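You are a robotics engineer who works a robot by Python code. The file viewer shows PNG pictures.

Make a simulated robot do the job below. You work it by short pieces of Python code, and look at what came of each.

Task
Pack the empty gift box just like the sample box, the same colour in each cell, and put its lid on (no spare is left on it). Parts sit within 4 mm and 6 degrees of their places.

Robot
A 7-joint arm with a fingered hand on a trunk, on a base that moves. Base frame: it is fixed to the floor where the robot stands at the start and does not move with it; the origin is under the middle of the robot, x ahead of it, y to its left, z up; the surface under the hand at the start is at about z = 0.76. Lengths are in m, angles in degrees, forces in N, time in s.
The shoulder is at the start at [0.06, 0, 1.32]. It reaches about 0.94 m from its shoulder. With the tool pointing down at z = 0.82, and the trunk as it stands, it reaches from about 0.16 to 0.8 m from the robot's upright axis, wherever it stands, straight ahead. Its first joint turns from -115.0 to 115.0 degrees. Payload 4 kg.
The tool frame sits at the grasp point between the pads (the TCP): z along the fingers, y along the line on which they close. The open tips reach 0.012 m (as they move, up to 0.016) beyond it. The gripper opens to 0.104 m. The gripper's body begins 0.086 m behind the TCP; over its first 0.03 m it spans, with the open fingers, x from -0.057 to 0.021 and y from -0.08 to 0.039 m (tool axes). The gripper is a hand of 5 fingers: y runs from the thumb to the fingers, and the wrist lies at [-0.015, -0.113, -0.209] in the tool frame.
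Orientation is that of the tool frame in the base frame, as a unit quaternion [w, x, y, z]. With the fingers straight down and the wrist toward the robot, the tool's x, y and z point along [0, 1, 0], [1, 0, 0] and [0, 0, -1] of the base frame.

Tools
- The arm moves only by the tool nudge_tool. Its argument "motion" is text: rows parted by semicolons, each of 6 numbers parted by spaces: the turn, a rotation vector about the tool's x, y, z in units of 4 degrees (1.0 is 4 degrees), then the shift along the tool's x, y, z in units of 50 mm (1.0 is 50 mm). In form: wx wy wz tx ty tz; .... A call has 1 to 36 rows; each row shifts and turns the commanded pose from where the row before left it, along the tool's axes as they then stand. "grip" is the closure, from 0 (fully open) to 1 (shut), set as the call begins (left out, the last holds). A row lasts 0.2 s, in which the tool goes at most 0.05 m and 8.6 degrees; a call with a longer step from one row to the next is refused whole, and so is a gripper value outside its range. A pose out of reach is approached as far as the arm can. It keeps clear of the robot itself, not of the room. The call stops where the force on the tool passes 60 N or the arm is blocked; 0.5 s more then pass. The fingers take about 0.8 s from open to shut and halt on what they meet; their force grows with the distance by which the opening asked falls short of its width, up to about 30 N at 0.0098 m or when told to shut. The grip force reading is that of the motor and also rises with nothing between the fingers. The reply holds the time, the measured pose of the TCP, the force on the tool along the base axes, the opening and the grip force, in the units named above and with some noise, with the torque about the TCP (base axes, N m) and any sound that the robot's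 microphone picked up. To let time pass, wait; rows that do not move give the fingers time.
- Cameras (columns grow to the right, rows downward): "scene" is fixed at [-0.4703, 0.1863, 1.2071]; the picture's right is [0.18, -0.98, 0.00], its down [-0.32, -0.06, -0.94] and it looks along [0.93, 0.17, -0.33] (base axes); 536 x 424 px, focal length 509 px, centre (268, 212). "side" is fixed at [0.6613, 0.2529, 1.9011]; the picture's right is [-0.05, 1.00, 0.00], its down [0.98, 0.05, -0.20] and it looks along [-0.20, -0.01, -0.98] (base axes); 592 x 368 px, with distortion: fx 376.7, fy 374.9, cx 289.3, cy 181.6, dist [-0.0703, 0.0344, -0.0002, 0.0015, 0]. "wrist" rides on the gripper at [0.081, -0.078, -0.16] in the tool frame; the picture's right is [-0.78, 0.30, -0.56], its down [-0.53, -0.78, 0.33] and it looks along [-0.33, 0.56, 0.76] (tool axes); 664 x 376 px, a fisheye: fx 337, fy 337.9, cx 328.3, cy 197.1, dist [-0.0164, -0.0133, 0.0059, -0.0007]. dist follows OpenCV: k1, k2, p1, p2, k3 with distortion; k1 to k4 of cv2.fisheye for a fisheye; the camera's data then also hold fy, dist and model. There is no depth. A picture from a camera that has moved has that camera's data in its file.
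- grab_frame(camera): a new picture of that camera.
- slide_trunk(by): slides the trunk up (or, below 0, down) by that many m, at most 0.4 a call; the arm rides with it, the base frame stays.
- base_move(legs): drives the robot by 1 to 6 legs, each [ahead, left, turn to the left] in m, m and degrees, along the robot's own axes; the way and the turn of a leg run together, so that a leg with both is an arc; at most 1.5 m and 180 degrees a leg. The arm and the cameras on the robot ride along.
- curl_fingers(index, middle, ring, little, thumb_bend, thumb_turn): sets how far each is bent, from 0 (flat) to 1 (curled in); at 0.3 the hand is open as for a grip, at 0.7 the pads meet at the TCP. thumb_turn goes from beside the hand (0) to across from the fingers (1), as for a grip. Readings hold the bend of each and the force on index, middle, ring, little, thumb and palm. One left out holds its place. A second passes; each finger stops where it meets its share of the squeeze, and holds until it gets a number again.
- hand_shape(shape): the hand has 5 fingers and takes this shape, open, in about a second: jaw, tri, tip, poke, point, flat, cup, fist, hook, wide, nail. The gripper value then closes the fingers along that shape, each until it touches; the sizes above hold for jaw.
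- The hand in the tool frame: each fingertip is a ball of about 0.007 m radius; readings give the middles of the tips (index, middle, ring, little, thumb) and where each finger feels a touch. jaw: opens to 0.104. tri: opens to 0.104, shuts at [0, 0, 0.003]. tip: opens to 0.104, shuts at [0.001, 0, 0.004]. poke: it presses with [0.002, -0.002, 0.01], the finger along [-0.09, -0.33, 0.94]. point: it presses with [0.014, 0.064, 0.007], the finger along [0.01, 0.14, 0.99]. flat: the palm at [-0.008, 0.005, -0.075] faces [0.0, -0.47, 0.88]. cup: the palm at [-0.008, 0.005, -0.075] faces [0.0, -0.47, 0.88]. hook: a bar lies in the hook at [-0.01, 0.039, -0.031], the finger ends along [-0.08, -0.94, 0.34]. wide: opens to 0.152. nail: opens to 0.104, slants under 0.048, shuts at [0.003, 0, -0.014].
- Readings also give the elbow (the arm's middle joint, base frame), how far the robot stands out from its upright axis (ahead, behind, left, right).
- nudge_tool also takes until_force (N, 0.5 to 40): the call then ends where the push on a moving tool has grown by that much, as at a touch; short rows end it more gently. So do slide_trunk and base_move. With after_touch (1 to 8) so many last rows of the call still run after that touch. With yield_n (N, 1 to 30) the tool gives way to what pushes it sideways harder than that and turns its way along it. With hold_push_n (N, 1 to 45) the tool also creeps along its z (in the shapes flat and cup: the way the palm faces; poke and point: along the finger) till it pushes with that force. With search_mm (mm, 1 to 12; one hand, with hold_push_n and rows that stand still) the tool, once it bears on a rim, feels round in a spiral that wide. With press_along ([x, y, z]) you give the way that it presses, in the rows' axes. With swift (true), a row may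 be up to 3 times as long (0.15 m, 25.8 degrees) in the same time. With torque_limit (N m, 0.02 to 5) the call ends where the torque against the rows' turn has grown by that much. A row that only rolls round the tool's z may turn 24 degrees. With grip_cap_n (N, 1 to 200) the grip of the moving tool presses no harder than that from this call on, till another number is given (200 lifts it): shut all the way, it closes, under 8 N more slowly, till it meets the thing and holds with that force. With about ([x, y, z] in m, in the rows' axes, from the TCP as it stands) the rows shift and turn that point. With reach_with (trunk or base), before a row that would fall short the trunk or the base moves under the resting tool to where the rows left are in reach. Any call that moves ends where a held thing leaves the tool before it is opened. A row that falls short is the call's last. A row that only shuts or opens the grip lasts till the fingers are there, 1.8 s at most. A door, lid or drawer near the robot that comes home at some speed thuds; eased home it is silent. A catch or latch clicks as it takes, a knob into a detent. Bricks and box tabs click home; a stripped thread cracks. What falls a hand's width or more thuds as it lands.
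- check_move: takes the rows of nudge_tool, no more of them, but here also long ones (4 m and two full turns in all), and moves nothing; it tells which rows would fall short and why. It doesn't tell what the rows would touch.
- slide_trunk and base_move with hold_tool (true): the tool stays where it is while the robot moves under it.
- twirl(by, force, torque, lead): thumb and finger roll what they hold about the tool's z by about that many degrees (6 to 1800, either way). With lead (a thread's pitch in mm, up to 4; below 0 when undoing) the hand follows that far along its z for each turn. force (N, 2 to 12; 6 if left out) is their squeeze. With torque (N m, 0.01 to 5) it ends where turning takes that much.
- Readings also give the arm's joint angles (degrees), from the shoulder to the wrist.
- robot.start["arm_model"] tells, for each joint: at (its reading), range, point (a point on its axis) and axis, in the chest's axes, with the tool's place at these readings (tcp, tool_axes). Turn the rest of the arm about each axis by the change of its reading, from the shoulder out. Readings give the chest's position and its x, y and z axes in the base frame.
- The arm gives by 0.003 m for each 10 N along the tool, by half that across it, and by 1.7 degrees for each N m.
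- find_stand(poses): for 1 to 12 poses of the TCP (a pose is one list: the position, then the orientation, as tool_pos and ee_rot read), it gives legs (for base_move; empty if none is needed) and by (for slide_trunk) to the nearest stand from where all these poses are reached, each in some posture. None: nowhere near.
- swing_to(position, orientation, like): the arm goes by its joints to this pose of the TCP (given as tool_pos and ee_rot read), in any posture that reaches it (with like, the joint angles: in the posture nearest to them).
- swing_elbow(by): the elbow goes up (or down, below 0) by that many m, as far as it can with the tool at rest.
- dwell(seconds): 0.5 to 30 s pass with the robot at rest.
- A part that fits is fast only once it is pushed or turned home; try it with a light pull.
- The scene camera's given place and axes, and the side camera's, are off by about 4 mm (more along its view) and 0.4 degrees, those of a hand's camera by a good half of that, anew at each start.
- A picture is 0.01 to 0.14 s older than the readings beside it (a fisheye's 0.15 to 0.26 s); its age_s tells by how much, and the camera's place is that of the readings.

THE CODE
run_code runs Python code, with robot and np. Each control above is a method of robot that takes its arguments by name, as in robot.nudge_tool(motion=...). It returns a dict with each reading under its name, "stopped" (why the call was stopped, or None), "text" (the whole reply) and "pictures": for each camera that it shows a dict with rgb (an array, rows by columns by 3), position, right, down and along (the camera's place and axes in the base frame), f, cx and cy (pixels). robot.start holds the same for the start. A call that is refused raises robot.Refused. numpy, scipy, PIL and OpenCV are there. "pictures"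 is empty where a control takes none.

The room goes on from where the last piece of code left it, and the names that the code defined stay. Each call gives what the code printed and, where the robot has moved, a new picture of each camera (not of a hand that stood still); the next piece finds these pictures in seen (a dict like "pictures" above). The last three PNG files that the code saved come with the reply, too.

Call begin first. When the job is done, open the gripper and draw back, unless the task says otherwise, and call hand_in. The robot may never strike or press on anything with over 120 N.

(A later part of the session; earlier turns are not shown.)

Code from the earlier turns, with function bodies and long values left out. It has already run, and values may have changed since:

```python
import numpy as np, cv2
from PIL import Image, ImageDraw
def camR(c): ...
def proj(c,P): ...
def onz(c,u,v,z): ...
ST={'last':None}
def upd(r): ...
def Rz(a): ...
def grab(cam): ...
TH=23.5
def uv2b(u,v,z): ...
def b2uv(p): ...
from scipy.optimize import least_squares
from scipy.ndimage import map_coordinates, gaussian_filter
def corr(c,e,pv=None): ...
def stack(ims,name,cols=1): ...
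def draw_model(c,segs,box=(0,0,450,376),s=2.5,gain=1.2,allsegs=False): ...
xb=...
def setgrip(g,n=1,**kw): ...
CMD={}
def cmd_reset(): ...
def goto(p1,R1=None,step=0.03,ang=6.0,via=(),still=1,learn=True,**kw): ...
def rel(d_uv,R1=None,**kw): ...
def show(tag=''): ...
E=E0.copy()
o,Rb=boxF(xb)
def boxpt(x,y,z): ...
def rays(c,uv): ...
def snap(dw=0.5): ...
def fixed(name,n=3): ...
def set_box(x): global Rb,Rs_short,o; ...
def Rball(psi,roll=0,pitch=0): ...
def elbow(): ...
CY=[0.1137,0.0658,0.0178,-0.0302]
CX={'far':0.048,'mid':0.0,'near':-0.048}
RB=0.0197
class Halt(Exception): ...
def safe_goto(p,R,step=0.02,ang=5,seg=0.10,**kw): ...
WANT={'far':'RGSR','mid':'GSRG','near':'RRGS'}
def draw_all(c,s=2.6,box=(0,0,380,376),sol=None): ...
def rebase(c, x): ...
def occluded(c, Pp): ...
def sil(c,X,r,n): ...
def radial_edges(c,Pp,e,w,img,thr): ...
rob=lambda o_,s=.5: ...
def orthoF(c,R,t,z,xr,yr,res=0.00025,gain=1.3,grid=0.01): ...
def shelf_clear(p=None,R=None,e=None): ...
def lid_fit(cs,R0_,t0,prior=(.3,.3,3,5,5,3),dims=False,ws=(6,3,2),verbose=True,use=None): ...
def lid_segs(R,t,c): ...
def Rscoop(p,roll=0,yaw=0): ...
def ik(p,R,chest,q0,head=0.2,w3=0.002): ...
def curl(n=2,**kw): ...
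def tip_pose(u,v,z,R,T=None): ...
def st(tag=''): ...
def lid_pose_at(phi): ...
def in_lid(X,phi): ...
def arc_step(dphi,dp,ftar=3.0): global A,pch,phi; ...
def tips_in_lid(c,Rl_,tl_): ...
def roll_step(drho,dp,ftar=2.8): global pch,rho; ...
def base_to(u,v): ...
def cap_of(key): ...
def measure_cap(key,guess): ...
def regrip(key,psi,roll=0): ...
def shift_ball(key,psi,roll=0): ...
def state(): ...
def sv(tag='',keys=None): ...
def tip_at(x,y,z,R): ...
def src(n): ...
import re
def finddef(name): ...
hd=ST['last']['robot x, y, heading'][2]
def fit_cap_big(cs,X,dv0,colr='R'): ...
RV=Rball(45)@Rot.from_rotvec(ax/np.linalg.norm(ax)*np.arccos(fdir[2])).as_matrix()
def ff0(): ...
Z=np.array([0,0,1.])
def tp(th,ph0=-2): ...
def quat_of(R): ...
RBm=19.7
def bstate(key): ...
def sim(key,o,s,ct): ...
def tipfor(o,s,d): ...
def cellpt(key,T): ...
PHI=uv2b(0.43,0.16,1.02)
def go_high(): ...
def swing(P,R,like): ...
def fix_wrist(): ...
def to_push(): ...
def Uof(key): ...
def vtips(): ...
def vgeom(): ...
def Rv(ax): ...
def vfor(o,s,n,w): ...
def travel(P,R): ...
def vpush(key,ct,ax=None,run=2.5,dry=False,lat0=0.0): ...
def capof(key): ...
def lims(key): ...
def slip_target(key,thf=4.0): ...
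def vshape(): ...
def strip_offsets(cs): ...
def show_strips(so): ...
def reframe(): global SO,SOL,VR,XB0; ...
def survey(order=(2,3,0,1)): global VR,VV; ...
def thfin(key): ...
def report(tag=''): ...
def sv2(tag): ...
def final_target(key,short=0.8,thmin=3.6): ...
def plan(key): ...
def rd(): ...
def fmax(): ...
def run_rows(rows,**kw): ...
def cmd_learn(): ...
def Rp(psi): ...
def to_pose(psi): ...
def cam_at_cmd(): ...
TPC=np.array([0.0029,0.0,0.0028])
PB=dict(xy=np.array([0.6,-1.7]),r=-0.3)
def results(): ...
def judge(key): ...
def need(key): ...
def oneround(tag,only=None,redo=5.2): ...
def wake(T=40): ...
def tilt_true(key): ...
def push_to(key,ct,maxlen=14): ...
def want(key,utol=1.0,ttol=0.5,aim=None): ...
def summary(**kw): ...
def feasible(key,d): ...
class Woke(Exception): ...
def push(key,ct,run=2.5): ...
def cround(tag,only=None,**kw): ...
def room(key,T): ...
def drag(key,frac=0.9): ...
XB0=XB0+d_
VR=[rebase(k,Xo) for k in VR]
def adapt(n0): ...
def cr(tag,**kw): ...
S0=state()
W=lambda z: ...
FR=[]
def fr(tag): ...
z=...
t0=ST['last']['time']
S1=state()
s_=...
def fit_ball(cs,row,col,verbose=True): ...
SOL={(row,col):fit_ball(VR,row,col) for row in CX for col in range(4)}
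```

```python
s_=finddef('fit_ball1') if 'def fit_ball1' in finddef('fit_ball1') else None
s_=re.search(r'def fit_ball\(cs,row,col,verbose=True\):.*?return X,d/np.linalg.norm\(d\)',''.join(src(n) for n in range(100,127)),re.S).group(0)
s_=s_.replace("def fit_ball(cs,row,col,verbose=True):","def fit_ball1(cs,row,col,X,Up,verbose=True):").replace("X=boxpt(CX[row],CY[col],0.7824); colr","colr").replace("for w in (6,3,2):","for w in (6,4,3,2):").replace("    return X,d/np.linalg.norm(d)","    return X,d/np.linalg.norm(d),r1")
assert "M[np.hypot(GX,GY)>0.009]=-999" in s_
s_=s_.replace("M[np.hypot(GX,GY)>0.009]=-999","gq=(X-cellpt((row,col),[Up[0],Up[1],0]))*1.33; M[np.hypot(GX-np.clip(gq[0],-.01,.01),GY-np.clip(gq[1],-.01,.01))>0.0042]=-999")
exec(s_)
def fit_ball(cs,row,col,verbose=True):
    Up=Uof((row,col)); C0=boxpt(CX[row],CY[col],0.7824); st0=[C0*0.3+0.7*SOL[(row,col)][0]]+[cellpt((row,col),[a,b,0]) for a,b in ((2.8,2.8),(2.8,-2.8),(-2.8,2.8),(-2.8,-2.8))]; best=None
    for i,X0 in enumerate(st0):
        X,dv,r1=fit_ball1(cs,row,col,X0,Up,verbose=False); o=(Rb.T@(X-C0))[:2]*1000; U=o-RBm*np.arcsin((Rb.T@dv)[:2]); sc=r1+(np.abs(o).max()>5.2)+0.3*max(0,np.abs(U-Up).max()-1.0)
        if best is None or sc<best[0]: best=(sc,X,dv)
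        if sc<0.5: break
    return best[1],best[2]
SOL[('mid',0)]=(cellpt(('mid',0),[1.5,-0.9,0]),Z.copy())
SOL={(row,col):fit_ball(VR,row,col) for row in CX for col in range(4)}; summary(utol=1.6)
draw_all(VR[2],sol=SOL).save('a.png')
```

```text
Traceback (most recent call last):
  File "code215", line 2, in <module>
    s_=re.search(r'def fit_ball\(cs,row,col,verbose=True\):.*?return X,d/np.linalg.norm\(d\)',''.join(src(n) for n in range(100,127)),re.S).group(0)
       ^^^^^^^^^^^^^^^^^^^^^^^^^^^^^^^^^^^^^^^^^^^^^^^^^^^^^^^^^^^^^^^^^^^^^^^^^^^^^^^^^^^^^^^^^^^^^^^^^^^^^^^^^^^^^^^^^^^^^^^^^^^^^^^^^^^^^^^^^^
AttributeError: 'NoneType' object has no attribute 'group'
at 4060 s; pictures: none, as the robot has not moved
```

```python
def fit_ball1(cs,row,col,X,Up):
    colr=WANT[row][col]
    F=[k.setdefault('_f',gaussian_filter(k['rgb'].astype(float),(.5,.5,0))) for k in cs]; I=[f[...,0] for f in F]
    for w in (6,4,3,2):
        ob=[]
        for k,im in zip(cs,I):
            Pp,e=sil(k,X,RB,64); q,ok=radial_edges(k,Pp,e,w,im,8); ok&=~occluded(k,Pp)
            if ok.sum(): ob.append((k,rays(k,q[ok])@camR(k)))
        def res(x):
            Xx=np.r_[x[:2],0.7824]; out=[]
            for k,rr in ob: d=Xx-k['position']; L=np.linalg.norm(d); out.append((np.arccos(np.clip(rr@(d/L),-1,1))-np.arcsin(x[2]/L))*337)
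            return np.r_[rob(np.concatenate(out)),(x[2]-RB)/0.0002]
        s=least_squares(res,np.r_[X[:2],RB],x_scale=.001); X=np.r_[s.x[:2],0.7824]
    r1=np.sqrt(np.mean(s.fun**2))
    I=[{'R':f[...,1],'G':f[...,2],'S':f[...,0]-f[...,2]}[colr] for f in F]; t=np.linspace(0,2*np.pi,24,endpoint=False)[:,None]; e=np.cos(t)*[1,0,0]+np.sin(t)*[0,1,0]
    g=np.arange(-0.014,0.01401,0.0004); GX,GY=np.meshgrid(g,g,indexing='ij'); Pg=X+np.stack([GX,GY,np.full_like(GX,0.0262)],-1)
    M=np.sort([map_coordinates(im,[p[...,1],p[...,0]],order=1,mode='nearest') for im,p in zip(I,[proj(k,Pg) for k in cs])],0)[max(0,len(cs)//2-1)]
    gq=np.clip((X-cellpt((row,col),[Up[0],Up[1],0]))*1.33,-.01,.01)
    M=gaussian_filter(np.minimum(M,np.percentile(M,93)),6); M[np.hypot(GX-gq[0],GY-gq[1])>0.0042]=-999; i=np.unravel_index(M.argmax(),M.shape); Cp=Pg[i].copy()
    for w in (3,2,1.5):
        ob=[]
        for k,im in zip(cs,I):
            q,ok=radial_edges(k,Cp+e*0.0048,e,w,im,4); ob+= [onz(k,*qq,Cp[2]) for qq in q[ok]]
        if len(ob)<8: return X,Z.copy(),9.
        ob=np.array(ob); s=least_squares(lambda x:np.r_[rob((np.hypot(ob[:,0]-x[0],ob[:,1]-x[1])-x[2])*1500),(x[2]-.0048)/.0002],np.r_[Cp[:2],.0048],x_scale=.001); Cp[:2]=s.x[:2]
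    d=Cp-X; return X,d/np.linalg.norm(d),r1+max(0,80-len(ob))/100
def fit_ball(cs,row,col,verbose=True):
    Up=Uof((row,col)); C0=boxpt(CX[row],CY[col],0.7824); st0=[C0*0.3+0.7*SOL[(row,col)][0]]+[cellpt((row,col),[a,b,0]) for a,b in ((2.8,2.8),(2.8,-2.8),(-2.8,2.8),(-2.8,-2.8))]; best=None
    for i,X0 in enumerate(st0):
        X,dv,r1=fit_ball1(cs,row,col,X0,Up); o=(Rb.T@(X-C0))[:2]*1000; U=o-RBm*np.arcsin((Rb.T@dv)[:2]); sc=r1+(np.abs(o).max()>5.2)+0.3*max(0,np.abs(U-Up).max()-1.0)
        if best is None or sc<best[0]: best=(sc,X,dv)
        if sc<0.5: break
    return best[1],best[2]
SOL[('mid',0)]=(cellpt(('mid',0),[1.5,-0.9,0]),Z.copy())
SOL={(row,col):fit_ball(VR,row,col) for row in CX for col in range(4)}; summary(utol=1.6)
draw_all(VR[2],sol=SOL).save('a.png')
```

```text
f0 U  0.6 -0.1 t  7.5 -7.1 up   | f1 U  0.6 -0.1 t -7.9 -7.5 up   | f2 U  0.8  0.8 t  6.2  1.0 up   | f3 U -0.1  0.0 t-10.2  9.7 up  
  m0 U  1.6 -0.7 t  8.9 11.0 slip | m1 U  1.4  0.8 t  6.7  6.5 up   | m2 U -0.7  0.6 t 11.0  7.6 up   | m3 U -0.4  0.1 t-10.2 -9.9 up  
  n0 U  0.2  0.8 t -9.5  6.7 up   | n1 U  0.2  0.2 t  4.4  8.5 up   | n2 U  0.1 -0.3 t  7.2 10.0 up   | n3 U -1.0  0.1 t -5.8-10.3 up
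at 4060 s; pictures: a.png
```

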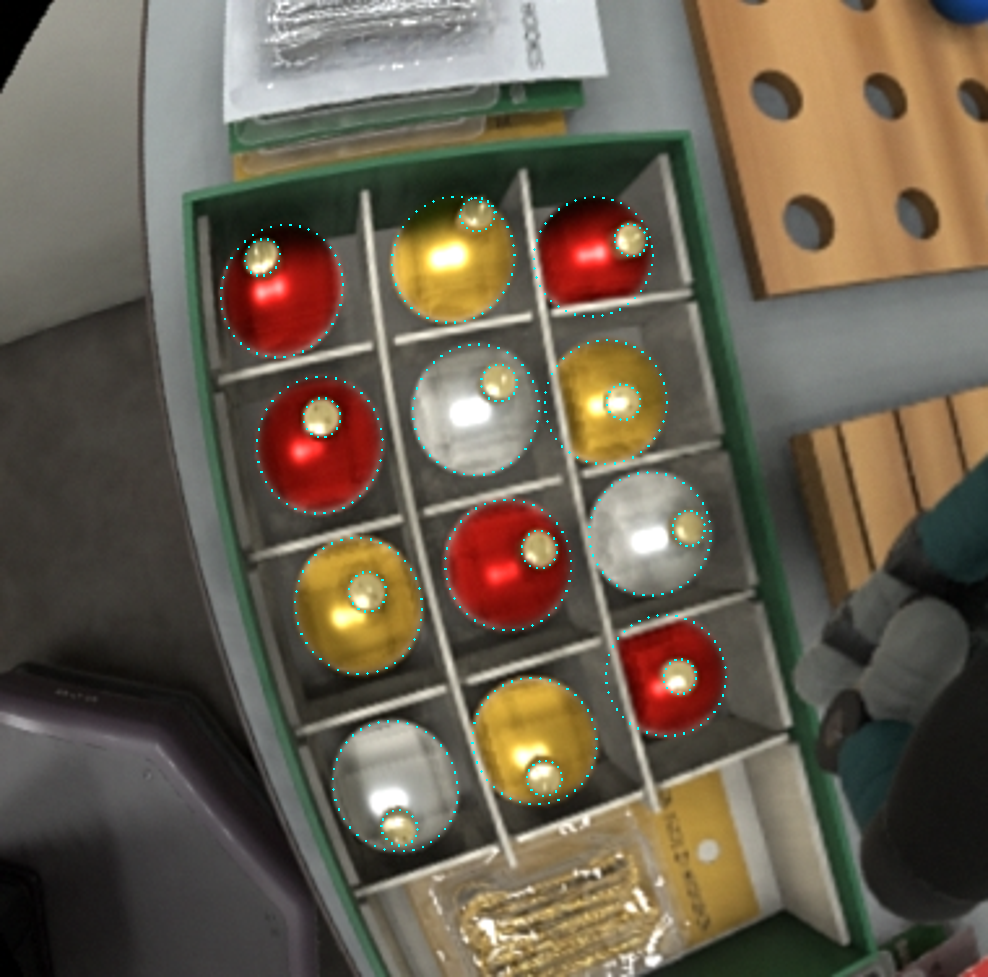

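```python
exec(finddef('drag').split('\n',1)[1].replace('29.5-lean','33-lean'))
cr('d1',utol=1.9,ttol=0.7,only=[k for k in SOL if k!=('near',0)])
to_push(); drag(('near',0))
cr('d2',utol=1.9,ttol=0.7,only=[k for k in SOL if k!=('near',0)])
```

```text
Traceback (most recent call last):
  File "code217", line 1, in <module>
    exec(finddef('drag').split('\n',1)[1].replace('29.5-lean','33-lean'))
         ~~~~~~~~~~~~~~~~~~~~~~~~~~~~~^^^
IndexError: list index out of range
at 4060 s; pictures: none, as the robot has not moved
```

```python
exec(finddef('finddef').split('\n',1)[1].replace('range(200,','range(900,')) if 'def finddef' in finddef('finddef') else None
s_=finddef('drag'); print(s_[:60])
exec(s_.split('\n',1)[1].replace('29.5-lean','33-lean'))
cr('d1',utol=1.9,ttol=0.7,only=[k for k in SOL if k!=('near',0)])
to_push(); drag(('near',0))
cr('d2',utol=1.9,ttol=0.7,only=[k for k in SOL if k!=('near',0)])
```

```text
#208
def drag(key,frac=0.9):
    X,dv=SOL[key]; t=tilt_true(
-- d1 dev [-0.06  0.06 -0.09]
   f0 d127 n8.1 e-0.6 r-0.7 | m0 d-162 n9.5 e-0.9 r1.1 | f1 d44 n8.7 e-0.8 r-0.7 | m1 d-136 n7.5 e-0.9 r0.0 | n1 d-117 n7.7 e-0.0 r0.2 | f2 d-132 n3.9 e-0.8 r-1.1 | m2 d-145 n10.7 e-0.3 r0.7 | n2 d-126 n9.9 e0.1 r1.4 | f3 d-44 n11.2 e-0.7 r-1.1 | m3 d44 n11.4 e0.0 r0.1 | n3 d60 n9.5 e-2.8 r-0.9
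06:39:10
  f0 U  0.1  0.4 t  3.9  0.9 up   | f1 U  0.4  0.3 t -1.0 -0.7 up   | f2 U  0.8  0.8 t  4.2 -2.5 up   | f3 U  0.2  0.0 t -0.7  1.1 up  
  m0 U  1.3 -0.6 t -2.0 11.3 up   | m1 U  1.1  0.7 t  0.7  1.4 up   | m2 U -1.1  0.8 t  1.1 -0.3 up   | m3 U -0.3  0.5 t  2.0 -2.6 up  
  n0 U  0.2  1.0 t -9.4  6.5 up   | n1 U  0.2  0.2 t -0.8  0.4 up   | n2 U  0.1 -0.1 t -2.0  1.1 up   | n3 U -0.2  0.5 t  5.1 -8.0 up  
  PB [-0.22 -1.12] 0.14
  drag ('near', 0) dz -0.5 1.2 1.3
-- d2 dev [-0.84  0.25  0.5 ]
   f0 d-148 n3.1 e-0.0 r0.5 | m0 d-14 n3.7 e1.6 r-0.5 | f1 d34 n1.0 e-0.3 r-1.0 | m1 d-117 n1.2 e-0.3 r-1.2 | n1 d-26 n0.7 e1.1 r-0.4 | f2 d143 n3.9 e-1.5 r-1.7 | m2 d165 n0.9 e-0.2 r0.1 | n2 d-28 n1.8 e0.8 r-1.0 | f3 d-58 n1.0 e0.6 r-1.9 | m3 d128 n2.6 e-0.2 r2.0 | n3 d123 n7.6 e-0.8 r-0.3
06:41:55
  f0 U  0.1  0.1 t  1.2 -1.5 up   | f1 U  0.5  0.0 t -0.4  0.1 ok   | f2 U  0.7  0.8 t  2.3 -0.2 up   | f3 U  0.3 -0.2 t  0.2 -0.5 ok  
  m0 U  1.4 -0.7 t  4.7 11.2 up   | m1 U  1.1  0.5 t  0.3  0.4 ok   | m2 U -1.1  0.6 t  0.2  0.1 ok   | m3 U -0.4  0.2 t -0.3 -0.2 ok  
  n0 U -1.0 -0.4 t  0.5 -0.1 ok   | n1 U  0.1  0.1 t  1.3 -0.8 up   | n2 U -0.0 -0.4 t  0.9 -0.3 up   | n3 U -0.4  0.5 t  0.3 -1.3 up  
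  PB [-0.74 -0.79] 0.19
at 4303 s; pictures: scene, wrist, side
```

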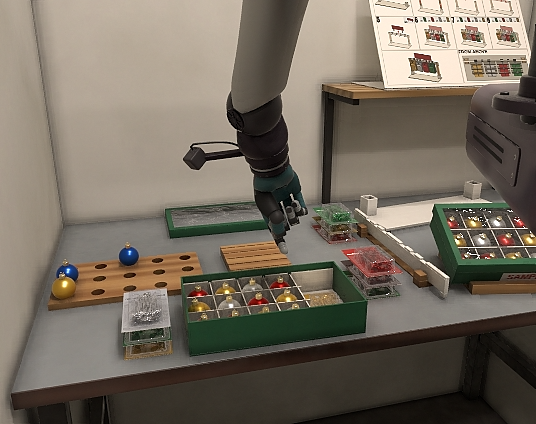

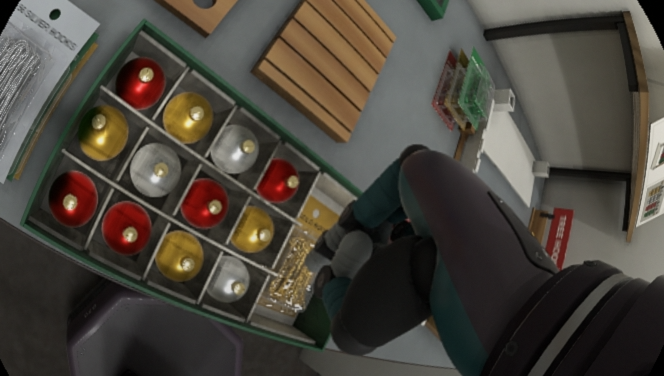

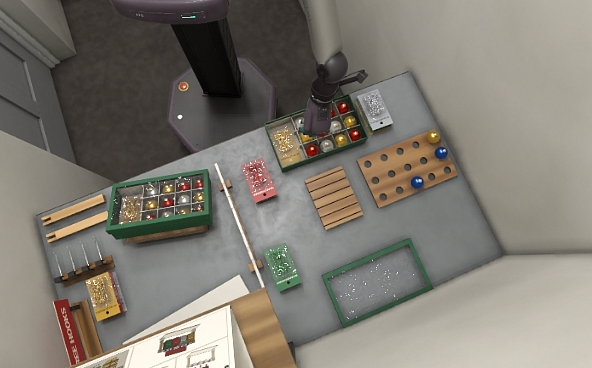

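```python
PB['xy']=np.array([-0.3,-1.0])
to_push(); drag(('mid',0)); survey(); print((ST['dev']*[1000,1000,1]).round(2)); summary(utol=1.9)
cr('d3',utol=1.9,ttol=0.7)
```

```text
drag ('mid', 0) dz 0.5 0.8 4.5
[ 0.02  0.48 -0.13]
  f0 U  0.0  0.1 t  1.1 -1.5 up   | f1 U  0.5  0.0 t -0.4 -0.0 ok   | f2 U  0.5  0.7 t  2.4 -0.3 up   | f3 U -0.0  0.0 t  0.4 -0.9 up  
  m0 U  1.5 -0.9 t  1.1  4.1 up   | m1 U  1.0  0.5 t  0.5  0.4 ok   | m2 U -1.2  0.5 t  0.4  0.2 ok   | m3 U -0.5  0.3 t -0.2 -0.3 ok  
  n0 U -1.1 -0.3 t  0.5 -0.1 up   | n1 U  0.0  0.1 t  1.3 -0.8 up   | n2 U -0.1 -0.3 t  1.0 -0.5 up   | n3 U -0.4  0.7 t  0.3 -1.6 up  
-- d3 dev [-0.05  0.5  -0.13]
   f0 d126 n1.5 e0.1 r-0.7 | m0 d-132 n3.0 e1.9 r2.4 | n1 d147 n1.2 e-0.1 r0.2 | f2 d156 n1.9 e0.0 r-1.0 | n2 d153 n0.9 e-0.5 r-0.1 | f3 d115 n0.8 e-0.6 r-1.1 | n3 d100 n1.3 e-0.4 r-0.3
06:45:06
  f0 U  0.2 -0.1 t  0.3  0.7 ok   | f1 U  0.5  0.2 t -0.5 -0.0 ok   | f2 U  0.4  1.0 t  0.8  1.3 up   | f3 U  0.2  0.2 t  0.1 -0.8 up  
  m0 U  1.5 -0.9 t -3.3 -0.4 up   | m1 U  1.1  0.7 t  0.4  0.5 ok   | m2 U -1.1  0.8 t  0.2  0.0 ok   | m3 U -0.3  0.3 t -0.4 -0.1 ok  
  n0 U -0.9 -0.4 t  0.4 -0.0 ok   | n1 U  0.2  0.2 t  0.3  0.4 ok   | n2 U  0.0 -0.3 t  0.6 -0.0 ok   | n3 U -0.3  0.9 t  0.2 -0.7 up  
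  PB [-0.12 -0.45] 0.28
at 4417 s; pictures: scene, wrist, side
```

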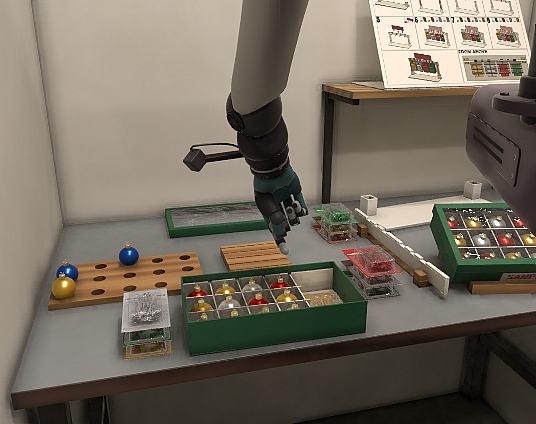

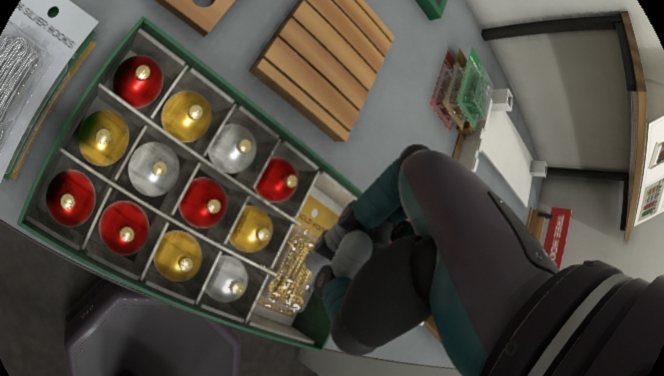

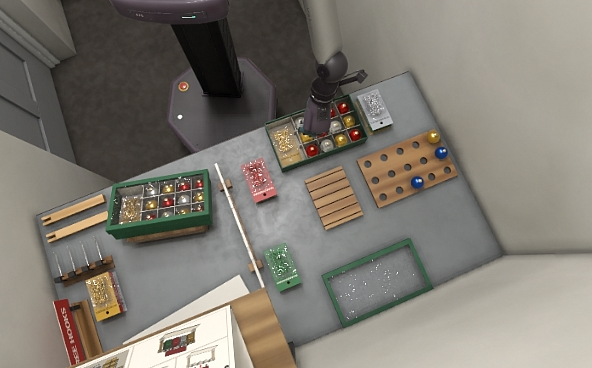

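```python
d_=np.array([0,0.00045,-0.12]); Xo=XB0.copy(); XB0=XB0+d_; set_box(XB0); VR=[rebase(k,Xo) for k in VR]
SOL={k:fit_ball(VR,*k) for k in list(SOL)}; PB['xy']=np.array([-0.15,-0.85])
for i in range(3):
    if all(want(k,utol=1.9,ttol=0.75)[0]=='ok' for k in SOL): break
    cr('e%d'%i,utol=1.9,ttol=0.75)
```

```text
-- e0 dev [-0.15 -0.63 -0.08]
   m0 d6 n2.6 e1.4 r1.2 | f2 d-122 n1.2 e0.2 r-0.1 | f3 d99 n0.6 e-0.8 r-1.6
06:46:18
  f0 U  0.2 -0.0 t  0.4  0.6 ok   | f1 U  0.5  0.1 t -0.4  0.0 ok   | f2 U  0.5  0.9 t -0.3  0.1 ok   | f3 U  0.1  0.2 t  0.4 -0.9 up  
  m0 U  1.5 -1.0 t  1.6  0.8 up   | m1 U  1.1  0.6 t  0.3  0.5 ok   | m2 U -1.1  0.7 t  0.2  0.1 ok   | m3 U -0.3  0.3 t -0.3 -0.2 ok  
  n0 U -1.0 -0.4 t  0.4 -0.0 ok   | n1 U  0.1  0.1 t  0.4  0.4 ok   | n2 U  0.0 -0.3 t  0.5 -0.1 ok   | n3 U -0.3  0.8 t  0.1 -0.5 ok  
  PB [-0.54 -0.62] 0.34
-- e1 dev [ 0.14 -0.22  0.1 ]
   m0 d-154 n1.5 e-0.2 r-1.3 | f3 d114 n0.8 e1.2 r-0.2
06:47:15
  f0 U  0.1 -0.0 t  0.5  0.5 ok   | f1 U  0.5  0.1 t -0.5 -0.1 ok   | f2 U  0.4  0.9 t -0.2 -0.2 ok   | f3 U  0.0  0.1 t -0.5  1.5 up  
  m0 U  1.5 -1.0 t  0.3 -0.2 ok   | m1 U  1.1  0.6 t  0.3  0.4 ok   | m2 U -1.2  0.6 t  0.2  0.2 ok   | m3 U -0.4  0.5 t -0.4 -0.4 ok  
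  n0 U -1.0 -0.4 t  0.5 -0.0 ok   | n1 U  0.1  0.2 t  0.5  0.4 ok   | n2 U  0.1 -0.2 t  0.5 -0.3 ok   | n3 U -0.3  0.9 t  0.1 -0.6 ok  
  PB [-0.48 -0.93] 0.41
-- e2 dev [-0.14 -0.04  0.1 ]
   f3 d-72 n1.2 e0.4 r-0.7
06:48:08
  f0 U  0.1  0.0 t  0.5  0.4 ok   | f1 U  0.4 -0.0 t -0.2  0.1 ok   | f2 U  0.4  1.0 t -0.2 -0.2 ok   | f3 U  0.1  0.1 t  0.3 -0.4 ok  
  m0 U  1.5 -1.0 t  0.3 -0.3 ok   | m1 U  1.1  0.6 t  0.4  0.5 ok   | m2 U -1.1  0.6 t  0.2  0.1 ok   | m3 U -0.4  0.3 t -0.2 -0.1 ok  
  n0 U -0.9 -0.4 t  0.3  0.0 ok   | n1 U  0.1  0.0 t  0.5  0.5 ok   | n2 U  0.0 -0.3 t  0.6 -0.2 ok   | n3 U -0.3  0.7 t  0.0 -0.5 ok  
  PB [-0.51 -0.84] 0.44
at 4542 s; pictures: scene, wrist, side
```

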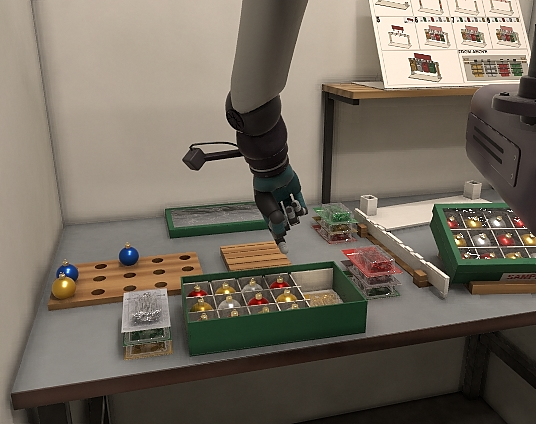

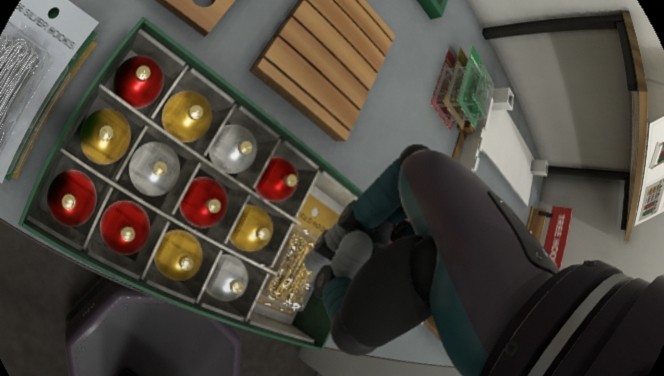

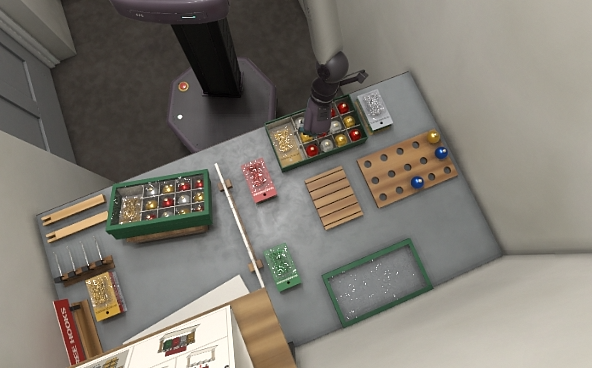

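```python
SOLF=dict(SOL); SF=state(); XBF=xb.copy(); VRF=VR; print(xb[:3]); show_strips(SO)
stack([orthoF(k,Rb,boxpt(0,0,0),0.7635,(-0.08,0.08),(-0.145,-0.045),res=0.0002) for k in (VR[0],VR[2])],'a.png',2)
def chest_at(u,v): return uv2b(u,v,0)+[0,0.006,1.27]
path=[((0.15,0.06),uv2b(0.75,0.36,1.0),Rball(88)),((0.15,0.06),uv2b(0.67,0.22,0.99),Rscoop(8,0,-65)),((0.15,0.06),uv2b(0.68,0.20,0.95),Rscoop(15,0,-45)),((0.15,0.06),uv2b(0.68,0.20,0.88),Rscoop(30,-8)),((0.15,0.06),uv2b(0.79,0.19,0.80),Rscoop(43,36)),((0.15,0.06),uv2b(0.8,0.19,0.85),Rscoop(77)),((0.15,0.06),uv2b(0.6,0.3,0.93),Rscoop(85)),((-0.08,-0.08),uv2b(0.37,0.16,0.93),Rscoop(85)),((-0.08,-0.08),uv2b(0.28,0.18,0.87),Rscoop(95)),((-0.08,-0.08),uv2b(0.28,0.18,0.84),Rscoop(110)),((-0.08,-0.08),uv2b(0.25,0.18,0.79),Rscoop(70))]
for q in (np.array([-70,70,-30,80,-70,-55,50.]),np.array([-70,70,-30,80,110,55,-130.])):
    for b,P,R in path: q,e=ik(P,R,chest_at(*b),q,hd,w3=0.01); print(b2uv(P).round(2),q.round(0),round(e,1))
    print()
```

```text
[ 0.3746  0.1822 -0.1257]
  long +1 [2.0, 1.4, 0.6, -0.3]
  long -1 [1.3, 0.7, 0.1, -0.4]
  short 0 [0.8, 0.8, 0.8]
  short 1 [0.7, 0.6, 0.6]
  short 2 [0.8, 0.8, 0.7]
  short 3 [-0.0, -0.1, -0.2]
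[0.75 0.36 1.  ] [ -59.   68.  -30.   64. -103.  -61.   72.] 0.0
[0.67 0.22 0.99] [ -55.   60.  -30.   82. -119.  -68.   41.] 0.0
[0.68 0.2  0.95] [ -56.   65.  -30.   77. -128.  -66.   28.] 0.0
[0.68 0.2  0.88] [ -62.   70.  -30.   86. -125.  -47.  -24.] 0.0
[0.79 0.19 0.8 ] [ -59.  104.  -39.   25. -162.  -69.   54.] 0.0
[0.8  0.19 0.85] [ -59.   80.  -18.   84. -162.   18.   19.] 0.1
[0.6  0.3  0.93] [ -95.   69.  -18.  111. -123.   33.   11.] 0.0
[0.37 0.16 0.93] [ -95.   69.  -18.  111. -123.   33.   11.] 0.0
[0.28 0.18 0.87] [-110.   84.  -11.  104. -103.   48.   12.] 0.0
[0.28 0.18 0.84] [-110.   99.   -8.   90.  -96.   65.    9.] 0.0
[0.25 0.18 0.79] [-101.   83.   -8.  103. -118.   27.   16.] 0.0

[0.75 0.36 1.  ] [ -59.   68.  -30.   64.   77.   61. -108.] 0.0
[0.67 0.22 0.99] [ -55.   60.  -30.   82.   61.   68. -139.] 0.0
[0.68 0.2  0.95] [ -56.   65.  -30.   77.   52.   66. -152.] 0.0
[0.68 0.2  0.88] [ -35.   65.    8.   86.    1.   35. -170.] 0.1
[0.79 0.19 0.8 ] [ -49.  102.    8.   25.  -36.   71. -115.] 0.0
[0.8  0.19 0.85] [ -56.   80.  -14.   84.   23.  -19. -170.] 0.1
[0.6  0.3  0.93] [ -94.   69.  -17.  111.   57.  -34. -170.] 0.0
[0.37 0.16 0.93] [ -94.   69.  -17.  111.   57.  -34. -170.] 0.0
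[0.28 0.18 0.87] [-110.   84.  -11.  104.   77.  -48. -168.] 0.0
[0.28 0.18 0.84] [-110.   99.   -8.   90.   83.  -65. -170.] 1.7
[0.25 0.18 0.79] [-101.   83.   -8.  103.   62.  -27. -164.] 0.0
at 4542 s; pictures: a.png
```

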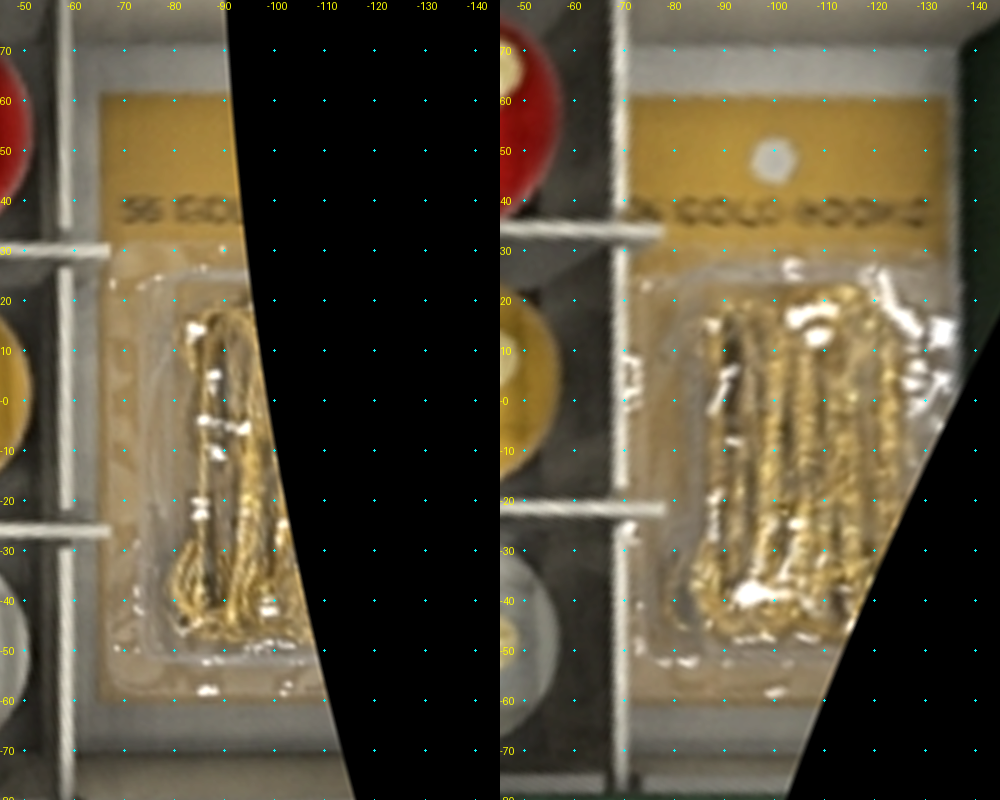

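```python
go_high(); upd(robot.hand_shape(shape='jaw')); setgrip(0.0,3,grip_cap_n=7)
curl(4,index=0.65,middle=0.63,ring=0.6,little=0.6,thumb_bend=0.3,thumb_turn=1.0); print(ST['last']['bend'])
R=Rball(88); q,e=ik(PHI,R,np.array(ST['last']['chest position']),np.array([-65,60,-25,100,-90,-55,55.]),hd,w3=0.05); swing(PHI,R,q); elbow()
safe_goto(uv2b(0.52,0.22,1.0),R,ang=5); elbow()
CN1=fixed('scene',4); SN1=fixed('side',4)
base_to(0.15,0.06); elbow()
for p,R in [(uv2b(0.67,0.22,0.99),Rscoop(8,0,-65)),(uv2b(0.68,0.20,0.95),Rscoop(15,0,-45)),(uv2b(0.68,0.20,0.92),Rscoop(25,-3,-20)),(uv2b(0.68,0.20,0.88),Rscoop(30,-8))]:
    safe_goto(p,R,ang=5); elbow(); print(shelf_clear())
show()
c=snap(); Sn=fixed('side'); RL,tL,_=lid_fit([c,Sn],Rz(TH+1.45),uv2b(0.862,0.185,0.7803),prior=(.01,.01,3,5,5,.01))
```

```text
[0.65, 0.53, 0.6, 0.47, 0.34, 0.97]
  elbow [0.202 0.054 1.485] [-57.5, 51.6, -23.6, 91.5, -104.4, -54.1, 56.9]
  elbow [0.244 0.075 1.408] [-56.3, 66.5, -24.4, 63.4, -107.8, -58.3, 72.3]
  base at [0.146 0.062 0.   ] 0.3 chest z 1.2704 None
  elbow [0.472 0.214 1.412] [-56.3, 66.6, -24.4, 63.4, -107.8, -58.3, 72.3]
  elbow [0.461 0.19  1.455] [-53.6, 58.4, -28.1, 82.7, -120.8, -66.5, 41.0]
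0.231
  elbow [0.471 0.205 1.42 ] [-55.2, 64.7, -28.9, 77.2, -129.3, -65.9, 28.9]
0.213
  elbow [0.461 0.229 1.42 ] [-59.7, 64.7, -27.8, 82.9, -134.9, -53.3, 7.0]
0.203
  elbow [0.481 0.207 1.412] [-55.0, 66.4, -20.4, 85.8, -137.1, -42.3, -17.3]
0.179
 uvz [681.7988 201.0047 882.    ] F(uvz) [-0.4 -0.2  0.3] w 0.0588 gf 0.0 ff [0.0, 0.1, 0.0, 0.0, 0.1, 0.0] stop None
  lid at [861.6 184.6 780.3] rpy [ 0.   -0.    1.31]  [(0, 0, 8), (0, 4, 26), (0, 5, 50), (0, 6, 44), (1, 0, 50), (1, 1, 50), (1, 4, 35), (1, 5, 50), (1, 6, 24), (1, 7, 48)] rms 0.44
at 4565 s; pictures: scene, wrist, side
```

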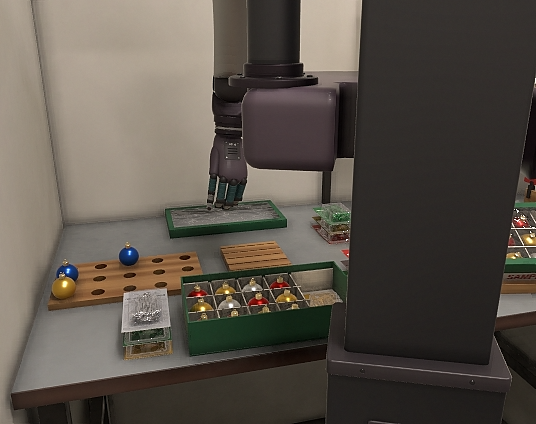

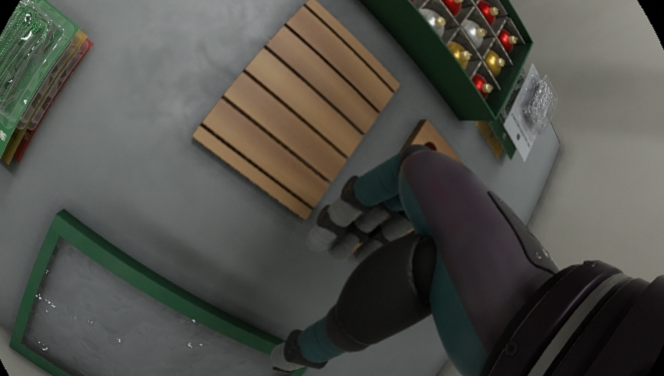

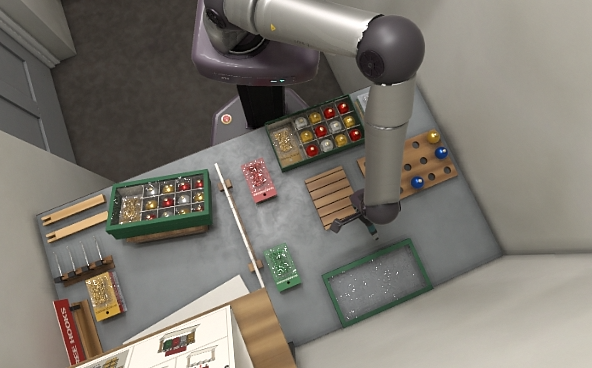

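```python
curl(3,index=0.65,middle=0.63,ring=0.6,little=0.6,thumb_bend=0.3,thumb_turn=1.0); print(ST['last']['bend'],ST['last']['fingertips'])
TA=np.array([0.006,0.0135,0.0035]); VA=0.1855; VLID=0.1866
R=Rscoop(30,-12); safe_goto(tip_pose(0.762,VA,0.81,R),R,step=0.012); elbow()
r=goto(tip_pose(0.765,VA,0.778,R),R,step=0.004,until_force=2.5,still=1); st('over')
r=goto(tip_pose(0.768,VA,0.7718,R),R,step=0.002,until_force=2.5,still=2); st('down')
if r['stopped']: raise Halt('touch')
r=goto(tip_pose(0.790,VA,0.7718,R),R,step=0.001,until_force=2.5,still=2); st('wall')
r=upd(robot.dwell(seconds=1)); st(); elbow()
```

```text
[0.65, 0.63, 0.6, 0.45, 0.34, 0.97] [[0.0064, 0.0139, 0.0038], [-0.0112, 0.0151, 0.0045], [-0.0261, 0.0205, 0.0006], [-0.048, 0.039, -0.0105], [-0.0005, -0.0603, 0.001]]
  elbow [0.524 0.176 1.314] [-46.2, 82.8, -20.7, 59.0, -137.6, -51.6, -18.1]
over index at [764.7 183.8 777.8] F [ 0.5 -0.  -0.2] ff [0.1, 0.1, 0.0, 0.1, 0.0, 0.0] bend [0.65, 0.63, 0.6, 0.45, 0.34, 0.97]  
down index at [768.4 185.5 771.2] F [-0.1 -0.1 -0.2] ff [0.0, 0.1, 0.0, 0.0, 0.0, 0.0] bend [0.65, 0.63, 0.6, 0.45, 0.34, 0.97]  
STOPPED: stopped in row 13: the force on the tool changed by as much as was asked; the commanded pose now lies on the row's line, as far along as the tool got
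wall index at [777.1 184.9 771. ] F [-1.6  0.9 -0.2] ff [2.5, 0.0, 0.1, 0.0, 0.0, 0.0] bend [0.64, 0.63, 0.6, 0.45, 0.34, 0.97] touch: [[0.0064, 0.0093, 0.0069], -, -, -, -] stopped in row 13: the force on the tool changed by as much as was asked; the commanded pose now lies on the row's line, as far along as the tool got
 index at [777.  184.9 771. ] F [-2.8  0.6 -0.3] ff [2.8, 0.0, 0.0, 0.0, 0.0, 0.0] bend [0.65, 0.63, 0.6, 0.45, 0.34, 0.97] touch: [[0.0067, 0.0091, 0.0067], -, -, -, -] 
  elbow [0.534 0.168 1.269] [-44.7, 90.6, -21.6, 48.5, -137.2, -53.6, -15.8]
at 4578 s; pictures: scene, wrist, side
```

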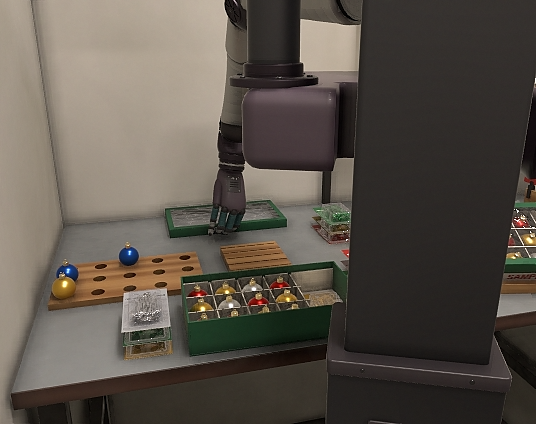

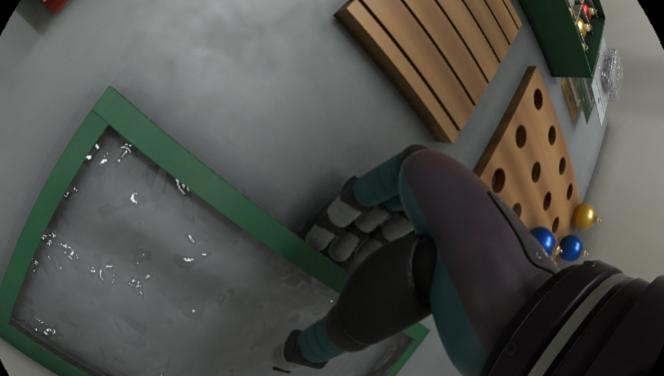

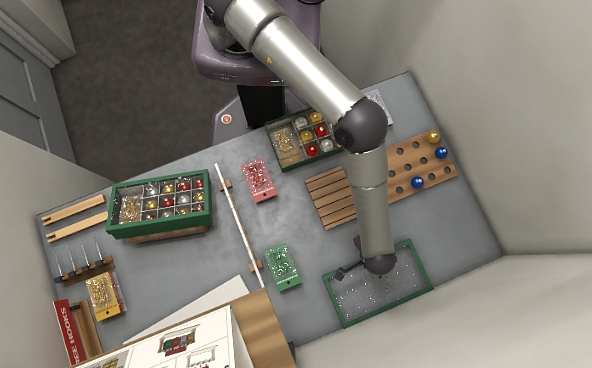

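```python
cmd_reset(); A=in_lid(CMD['p']+CMD['R']@TA,0); print(A*1000); A0=A.copy(); phi=0; pch=30
for k in range(10):
    r=arc_step(2,1) if k<3 else arc_step(3,1.5)
    if r['stopped'] or r['finger forces'][0]<0.5: break
c=snap(); Cn=fixed('scene'); Rl_,tl_,_=lid_fit([c,Cn],*lid_pose_at(phi-2),prior=(2,5,2,3,3,3),ws=(9,6,3,2)); elbow()
print(tips_in_lid(c,Rl_,tl_).round(1),A*1000)
stack([draw_model(c,lid_segs(Rl_,tl_,c),(0,50,440,376),2.3),draw_model(Cn,lid_segs(Rl_,tl_,Cn),(150,140,310,260),6)],'a.png',2)
```

```text
[-5.6254  2.8785 11.0211]
phi 2 index at [776.8 184.8 775.7] F [-2.8  0.7  0.2] ff [2.7, 0.0, 0.0, 0.0, 0.1, 0.0] bend [0.64, 0.63, 0.6, 0.45, 0.34, 0.97] touch: [[0.0077, 0.0103, 0.0078], -, -, -, -] 
phi 4 index at [777.  184.3 781. ] F [-1.9 -0.4  0. ] ff [2.3, 0.0, 0.1, 0.1, 0.0, 0.0] bend [0.65, 0.63, 0.6, 0.45, 0.34, 0.97] touch: [[0.0071, 0.0099, 0.0071], -, -, -, -] 
phi 6 index at [776.9 184.8 787.7] F [-3.   0.3 -0.2] ff [2.5, 0.1, 0.1, 0.0, 0.0, 0.0] bend [0.65, 0.63, 0.6, 0.45, 0.34, 0.97] touch: [[0.0068, 0.0094, 0.0068], -, -, -, -] 
phi 9 index at [777.4 182.6 795.9] F [-2.5  0.8  0. ] ff [2.5, 0.0, 0.0, 0.0, 0.0, 0.0] bend [0.63, 0.63, 0.6, 0.45, 0.34, 0.97] touch: [[0.0083, 0.0109, 0.008], -, -, -, -] 
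phi 12 index at [777.6 185.8 802.1] F [-2.4 -0.2  0.3] ff [2.8, 0.1, 0.0, 0.0, 0.0, 0.0] bend [0.62, 0.63, 0.6, 0.45, 0.34, 0.97] touch: [[0.0094, 0.0148, 0.0101], -, -, -, -] 
phi 15 index at [778.9 184.  808.9] F [-3.4  1.4 -0.5] ff [2.9, 0.0, 0.0, 0.0, 0.0, 0.1] bend [0.62, 0.63, 0.6, 0.45, 0.34, 0.97] touch: [[0.0098, 0.0172, 0.0124], -, -, -, -] 
phi 18 index at [779.2 185.1 815.1] F [-3.4  0.4  0.9] ff [3.2, 0.1, 0.1, 0.0, 0.0, 0.0] bend [0.6, 0.64, 0.6, 0.45, 0.34, 0.97] touch: [[0.0112, 0.0193, 0.0114], -, -, -, -] 
phi 21 index at [781.  184.1 821.4] F [-3.8 -1.   0.8] ff [3.3, 0.0, 0.0, 0.0, 0.0, 0.0] bend [0.58, 0.63, 0.6, 0.45, 0.34, 0.97] touch: [[0.0111, 0.0212, 0.0131], -, -, -, -] 
phi 24 index at [783.1 184.3 828.1] F [-3.3  0.5  1. ] ff [3.4, 0.0, 0.1, 0.0, 0.0, 0.1] bend [0.58, 0.63, 0.6, 0.45, 0.34, 0.97] touch: [[0.0119, 0.0229, 0.0131], -, -, -, -] 
phi 27 index at [784.6 184.4 832.8] F [-4.5  2.   1. ] ff [3.9, 0.0, 0.0, 0.1, 0.1, 0.1] bend [0.56, 0.63, 0.6, 0.45, 0.34, 0.97] touch: [[0.012, 0.0248, 0.0121], -, -, -, -] 
  lid at [869.  185.1 811.5] rpy [-0.6  23.61  1.24]  [(0, 0, 20), (0, 1, 22), (0, 4, 24), (0, 5, 50), (0, 6, 34), (1, 5, 11)] rms 0.30
  elbow [0.514 0.178 1.357] [-47.6, 75.9, -19.3, 69.9, -131.8, -35.4, -26.5]
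[[ -5.6   2.3   5.6]
 [ -8.4  18.7  14.6]
 [-14.5  33.2  13.3]
 [-35.4  53.2   2.8]
 [ 21.7   5.5  84.8]] [-4.9854  2.8785  6.4265]
at 4592 s; pictures: scene, wrist, side
```

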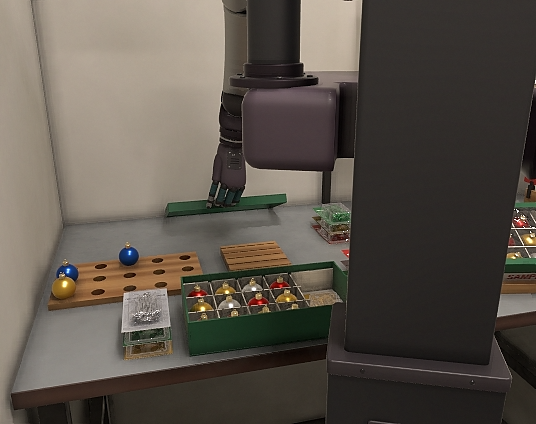

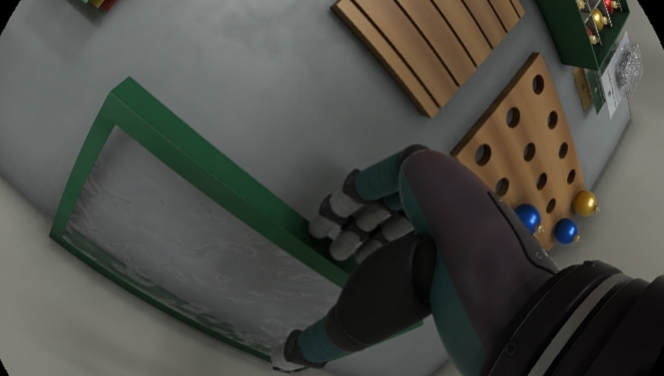

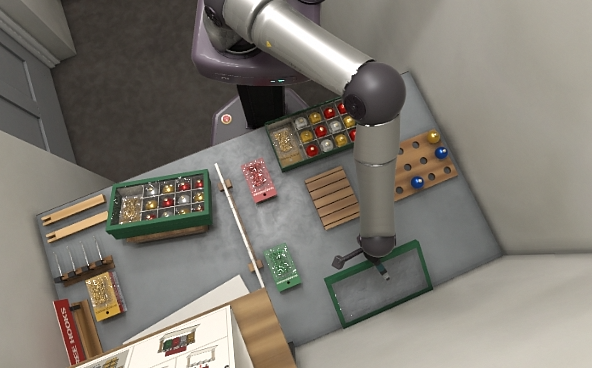

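```python
r=curl(1,middle=0.49,ring=0.49,little=0.49); st('opened')
rho=-12; e1=Rl_[:,0].copy()
for k in range(6):
    r=roll_step(8,0.5)
    if r['stopped'] or r['finger forces'][0]<0.5: break
c=snap(); Cn=fixed('scene'); Sn=fixed('side'); Rl_,tl_,_=lid_fit([c,Cn,Sn],Rl_,tl_,prior=(2,5,2,3,3,3)); elbow()
print(tips_in_lid(c,Rl_,tl_).round(1))
```

```text
opened index at [784.9 184.3 834. ] F [-3.1  0.9  0.9] ff [2.9, 0.0, 0.0, 0.0, 0.1, 0.1] bend [0.55, 0.49, 0.49, 0.47, 0.34, 0.97] touch: [[0.0106, 0.0258, 0.0133], -, -, -, -] 
rho -4 index at [784.7 185.2 833.6] F [-1.2 -0.3  1. ] ff [1.6, 0.0, 0.0, 0.1, 0.0, 0.1] bend [0.56, 0.49, 0.49, 0.49, 0.34, 0.97] touch: [[0.0101, 0.0246, 0.0125], -, -, -, -] 
rho 4 index at [785.4 184.3 833.6] F [-2.6 -0.6  0.9] ff [2.7, 0.0, 0.0, 0.0, 0.0, 0.1] bend [0.56, 0.49, 0.49, 0.49, 0.34, 0.97] touch: [[0.0033, 0.025, 0.0124], -, -, -, -] 
rho 12 index at [785.3 186.1 831.8] F [-2.5  0.6  0.5] ff [2.5, 0.0, 0.0, 0.0, 0.0, 0.1] bend [0.55, 0.49, 0.49, 0.49, 0.34, 0.97] touch: [[0.0028, 0.026, 0.0129], -, -, -, -] 
rho 20 index at [785.2 185.7 831.2] F [-4.6  0.4  1.2] ff [0.2, 1.0, 4.4, 0.1, 0.0, 0.0] bend [0.56, 0.49, 0.48, 0.49, 0.34, 0.97] touch: [-, [-0.0106, 0.0342, 0.0115], [-0.0285, 0.0349, 0.0051], -, -] 
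  lid at [868.4 183.  808.3] rpy [-0.23 20.27  1.21]  [(0, 0, 23), (0, 1, 13), (0, 4, 25), (0, 5, 50), (0, 6, 32), (1, 1, 10), (1, 4, 17), (1, 5, 32), (2, 0, 50), (2, 1, 48), (2, 4, 28), (2, 5, 50), (2, 6, 44), (2, 7, 50)] rms 0.47
  elbow [0.458 0.286 1.27 ] [-67.6, 90.2, -45.5, 55.0, -139.5, -49.7, 24.7]
[[ -5.6   4.2  12.3]
 [ -6.   23.1   0.4]
 [ -4.3  38.4  -1.4]
 [-10.8  57.4   1.2]
 [ 27.3  10.4  88.2]]
at 4601 s; pictures: scene, wrist, side
```

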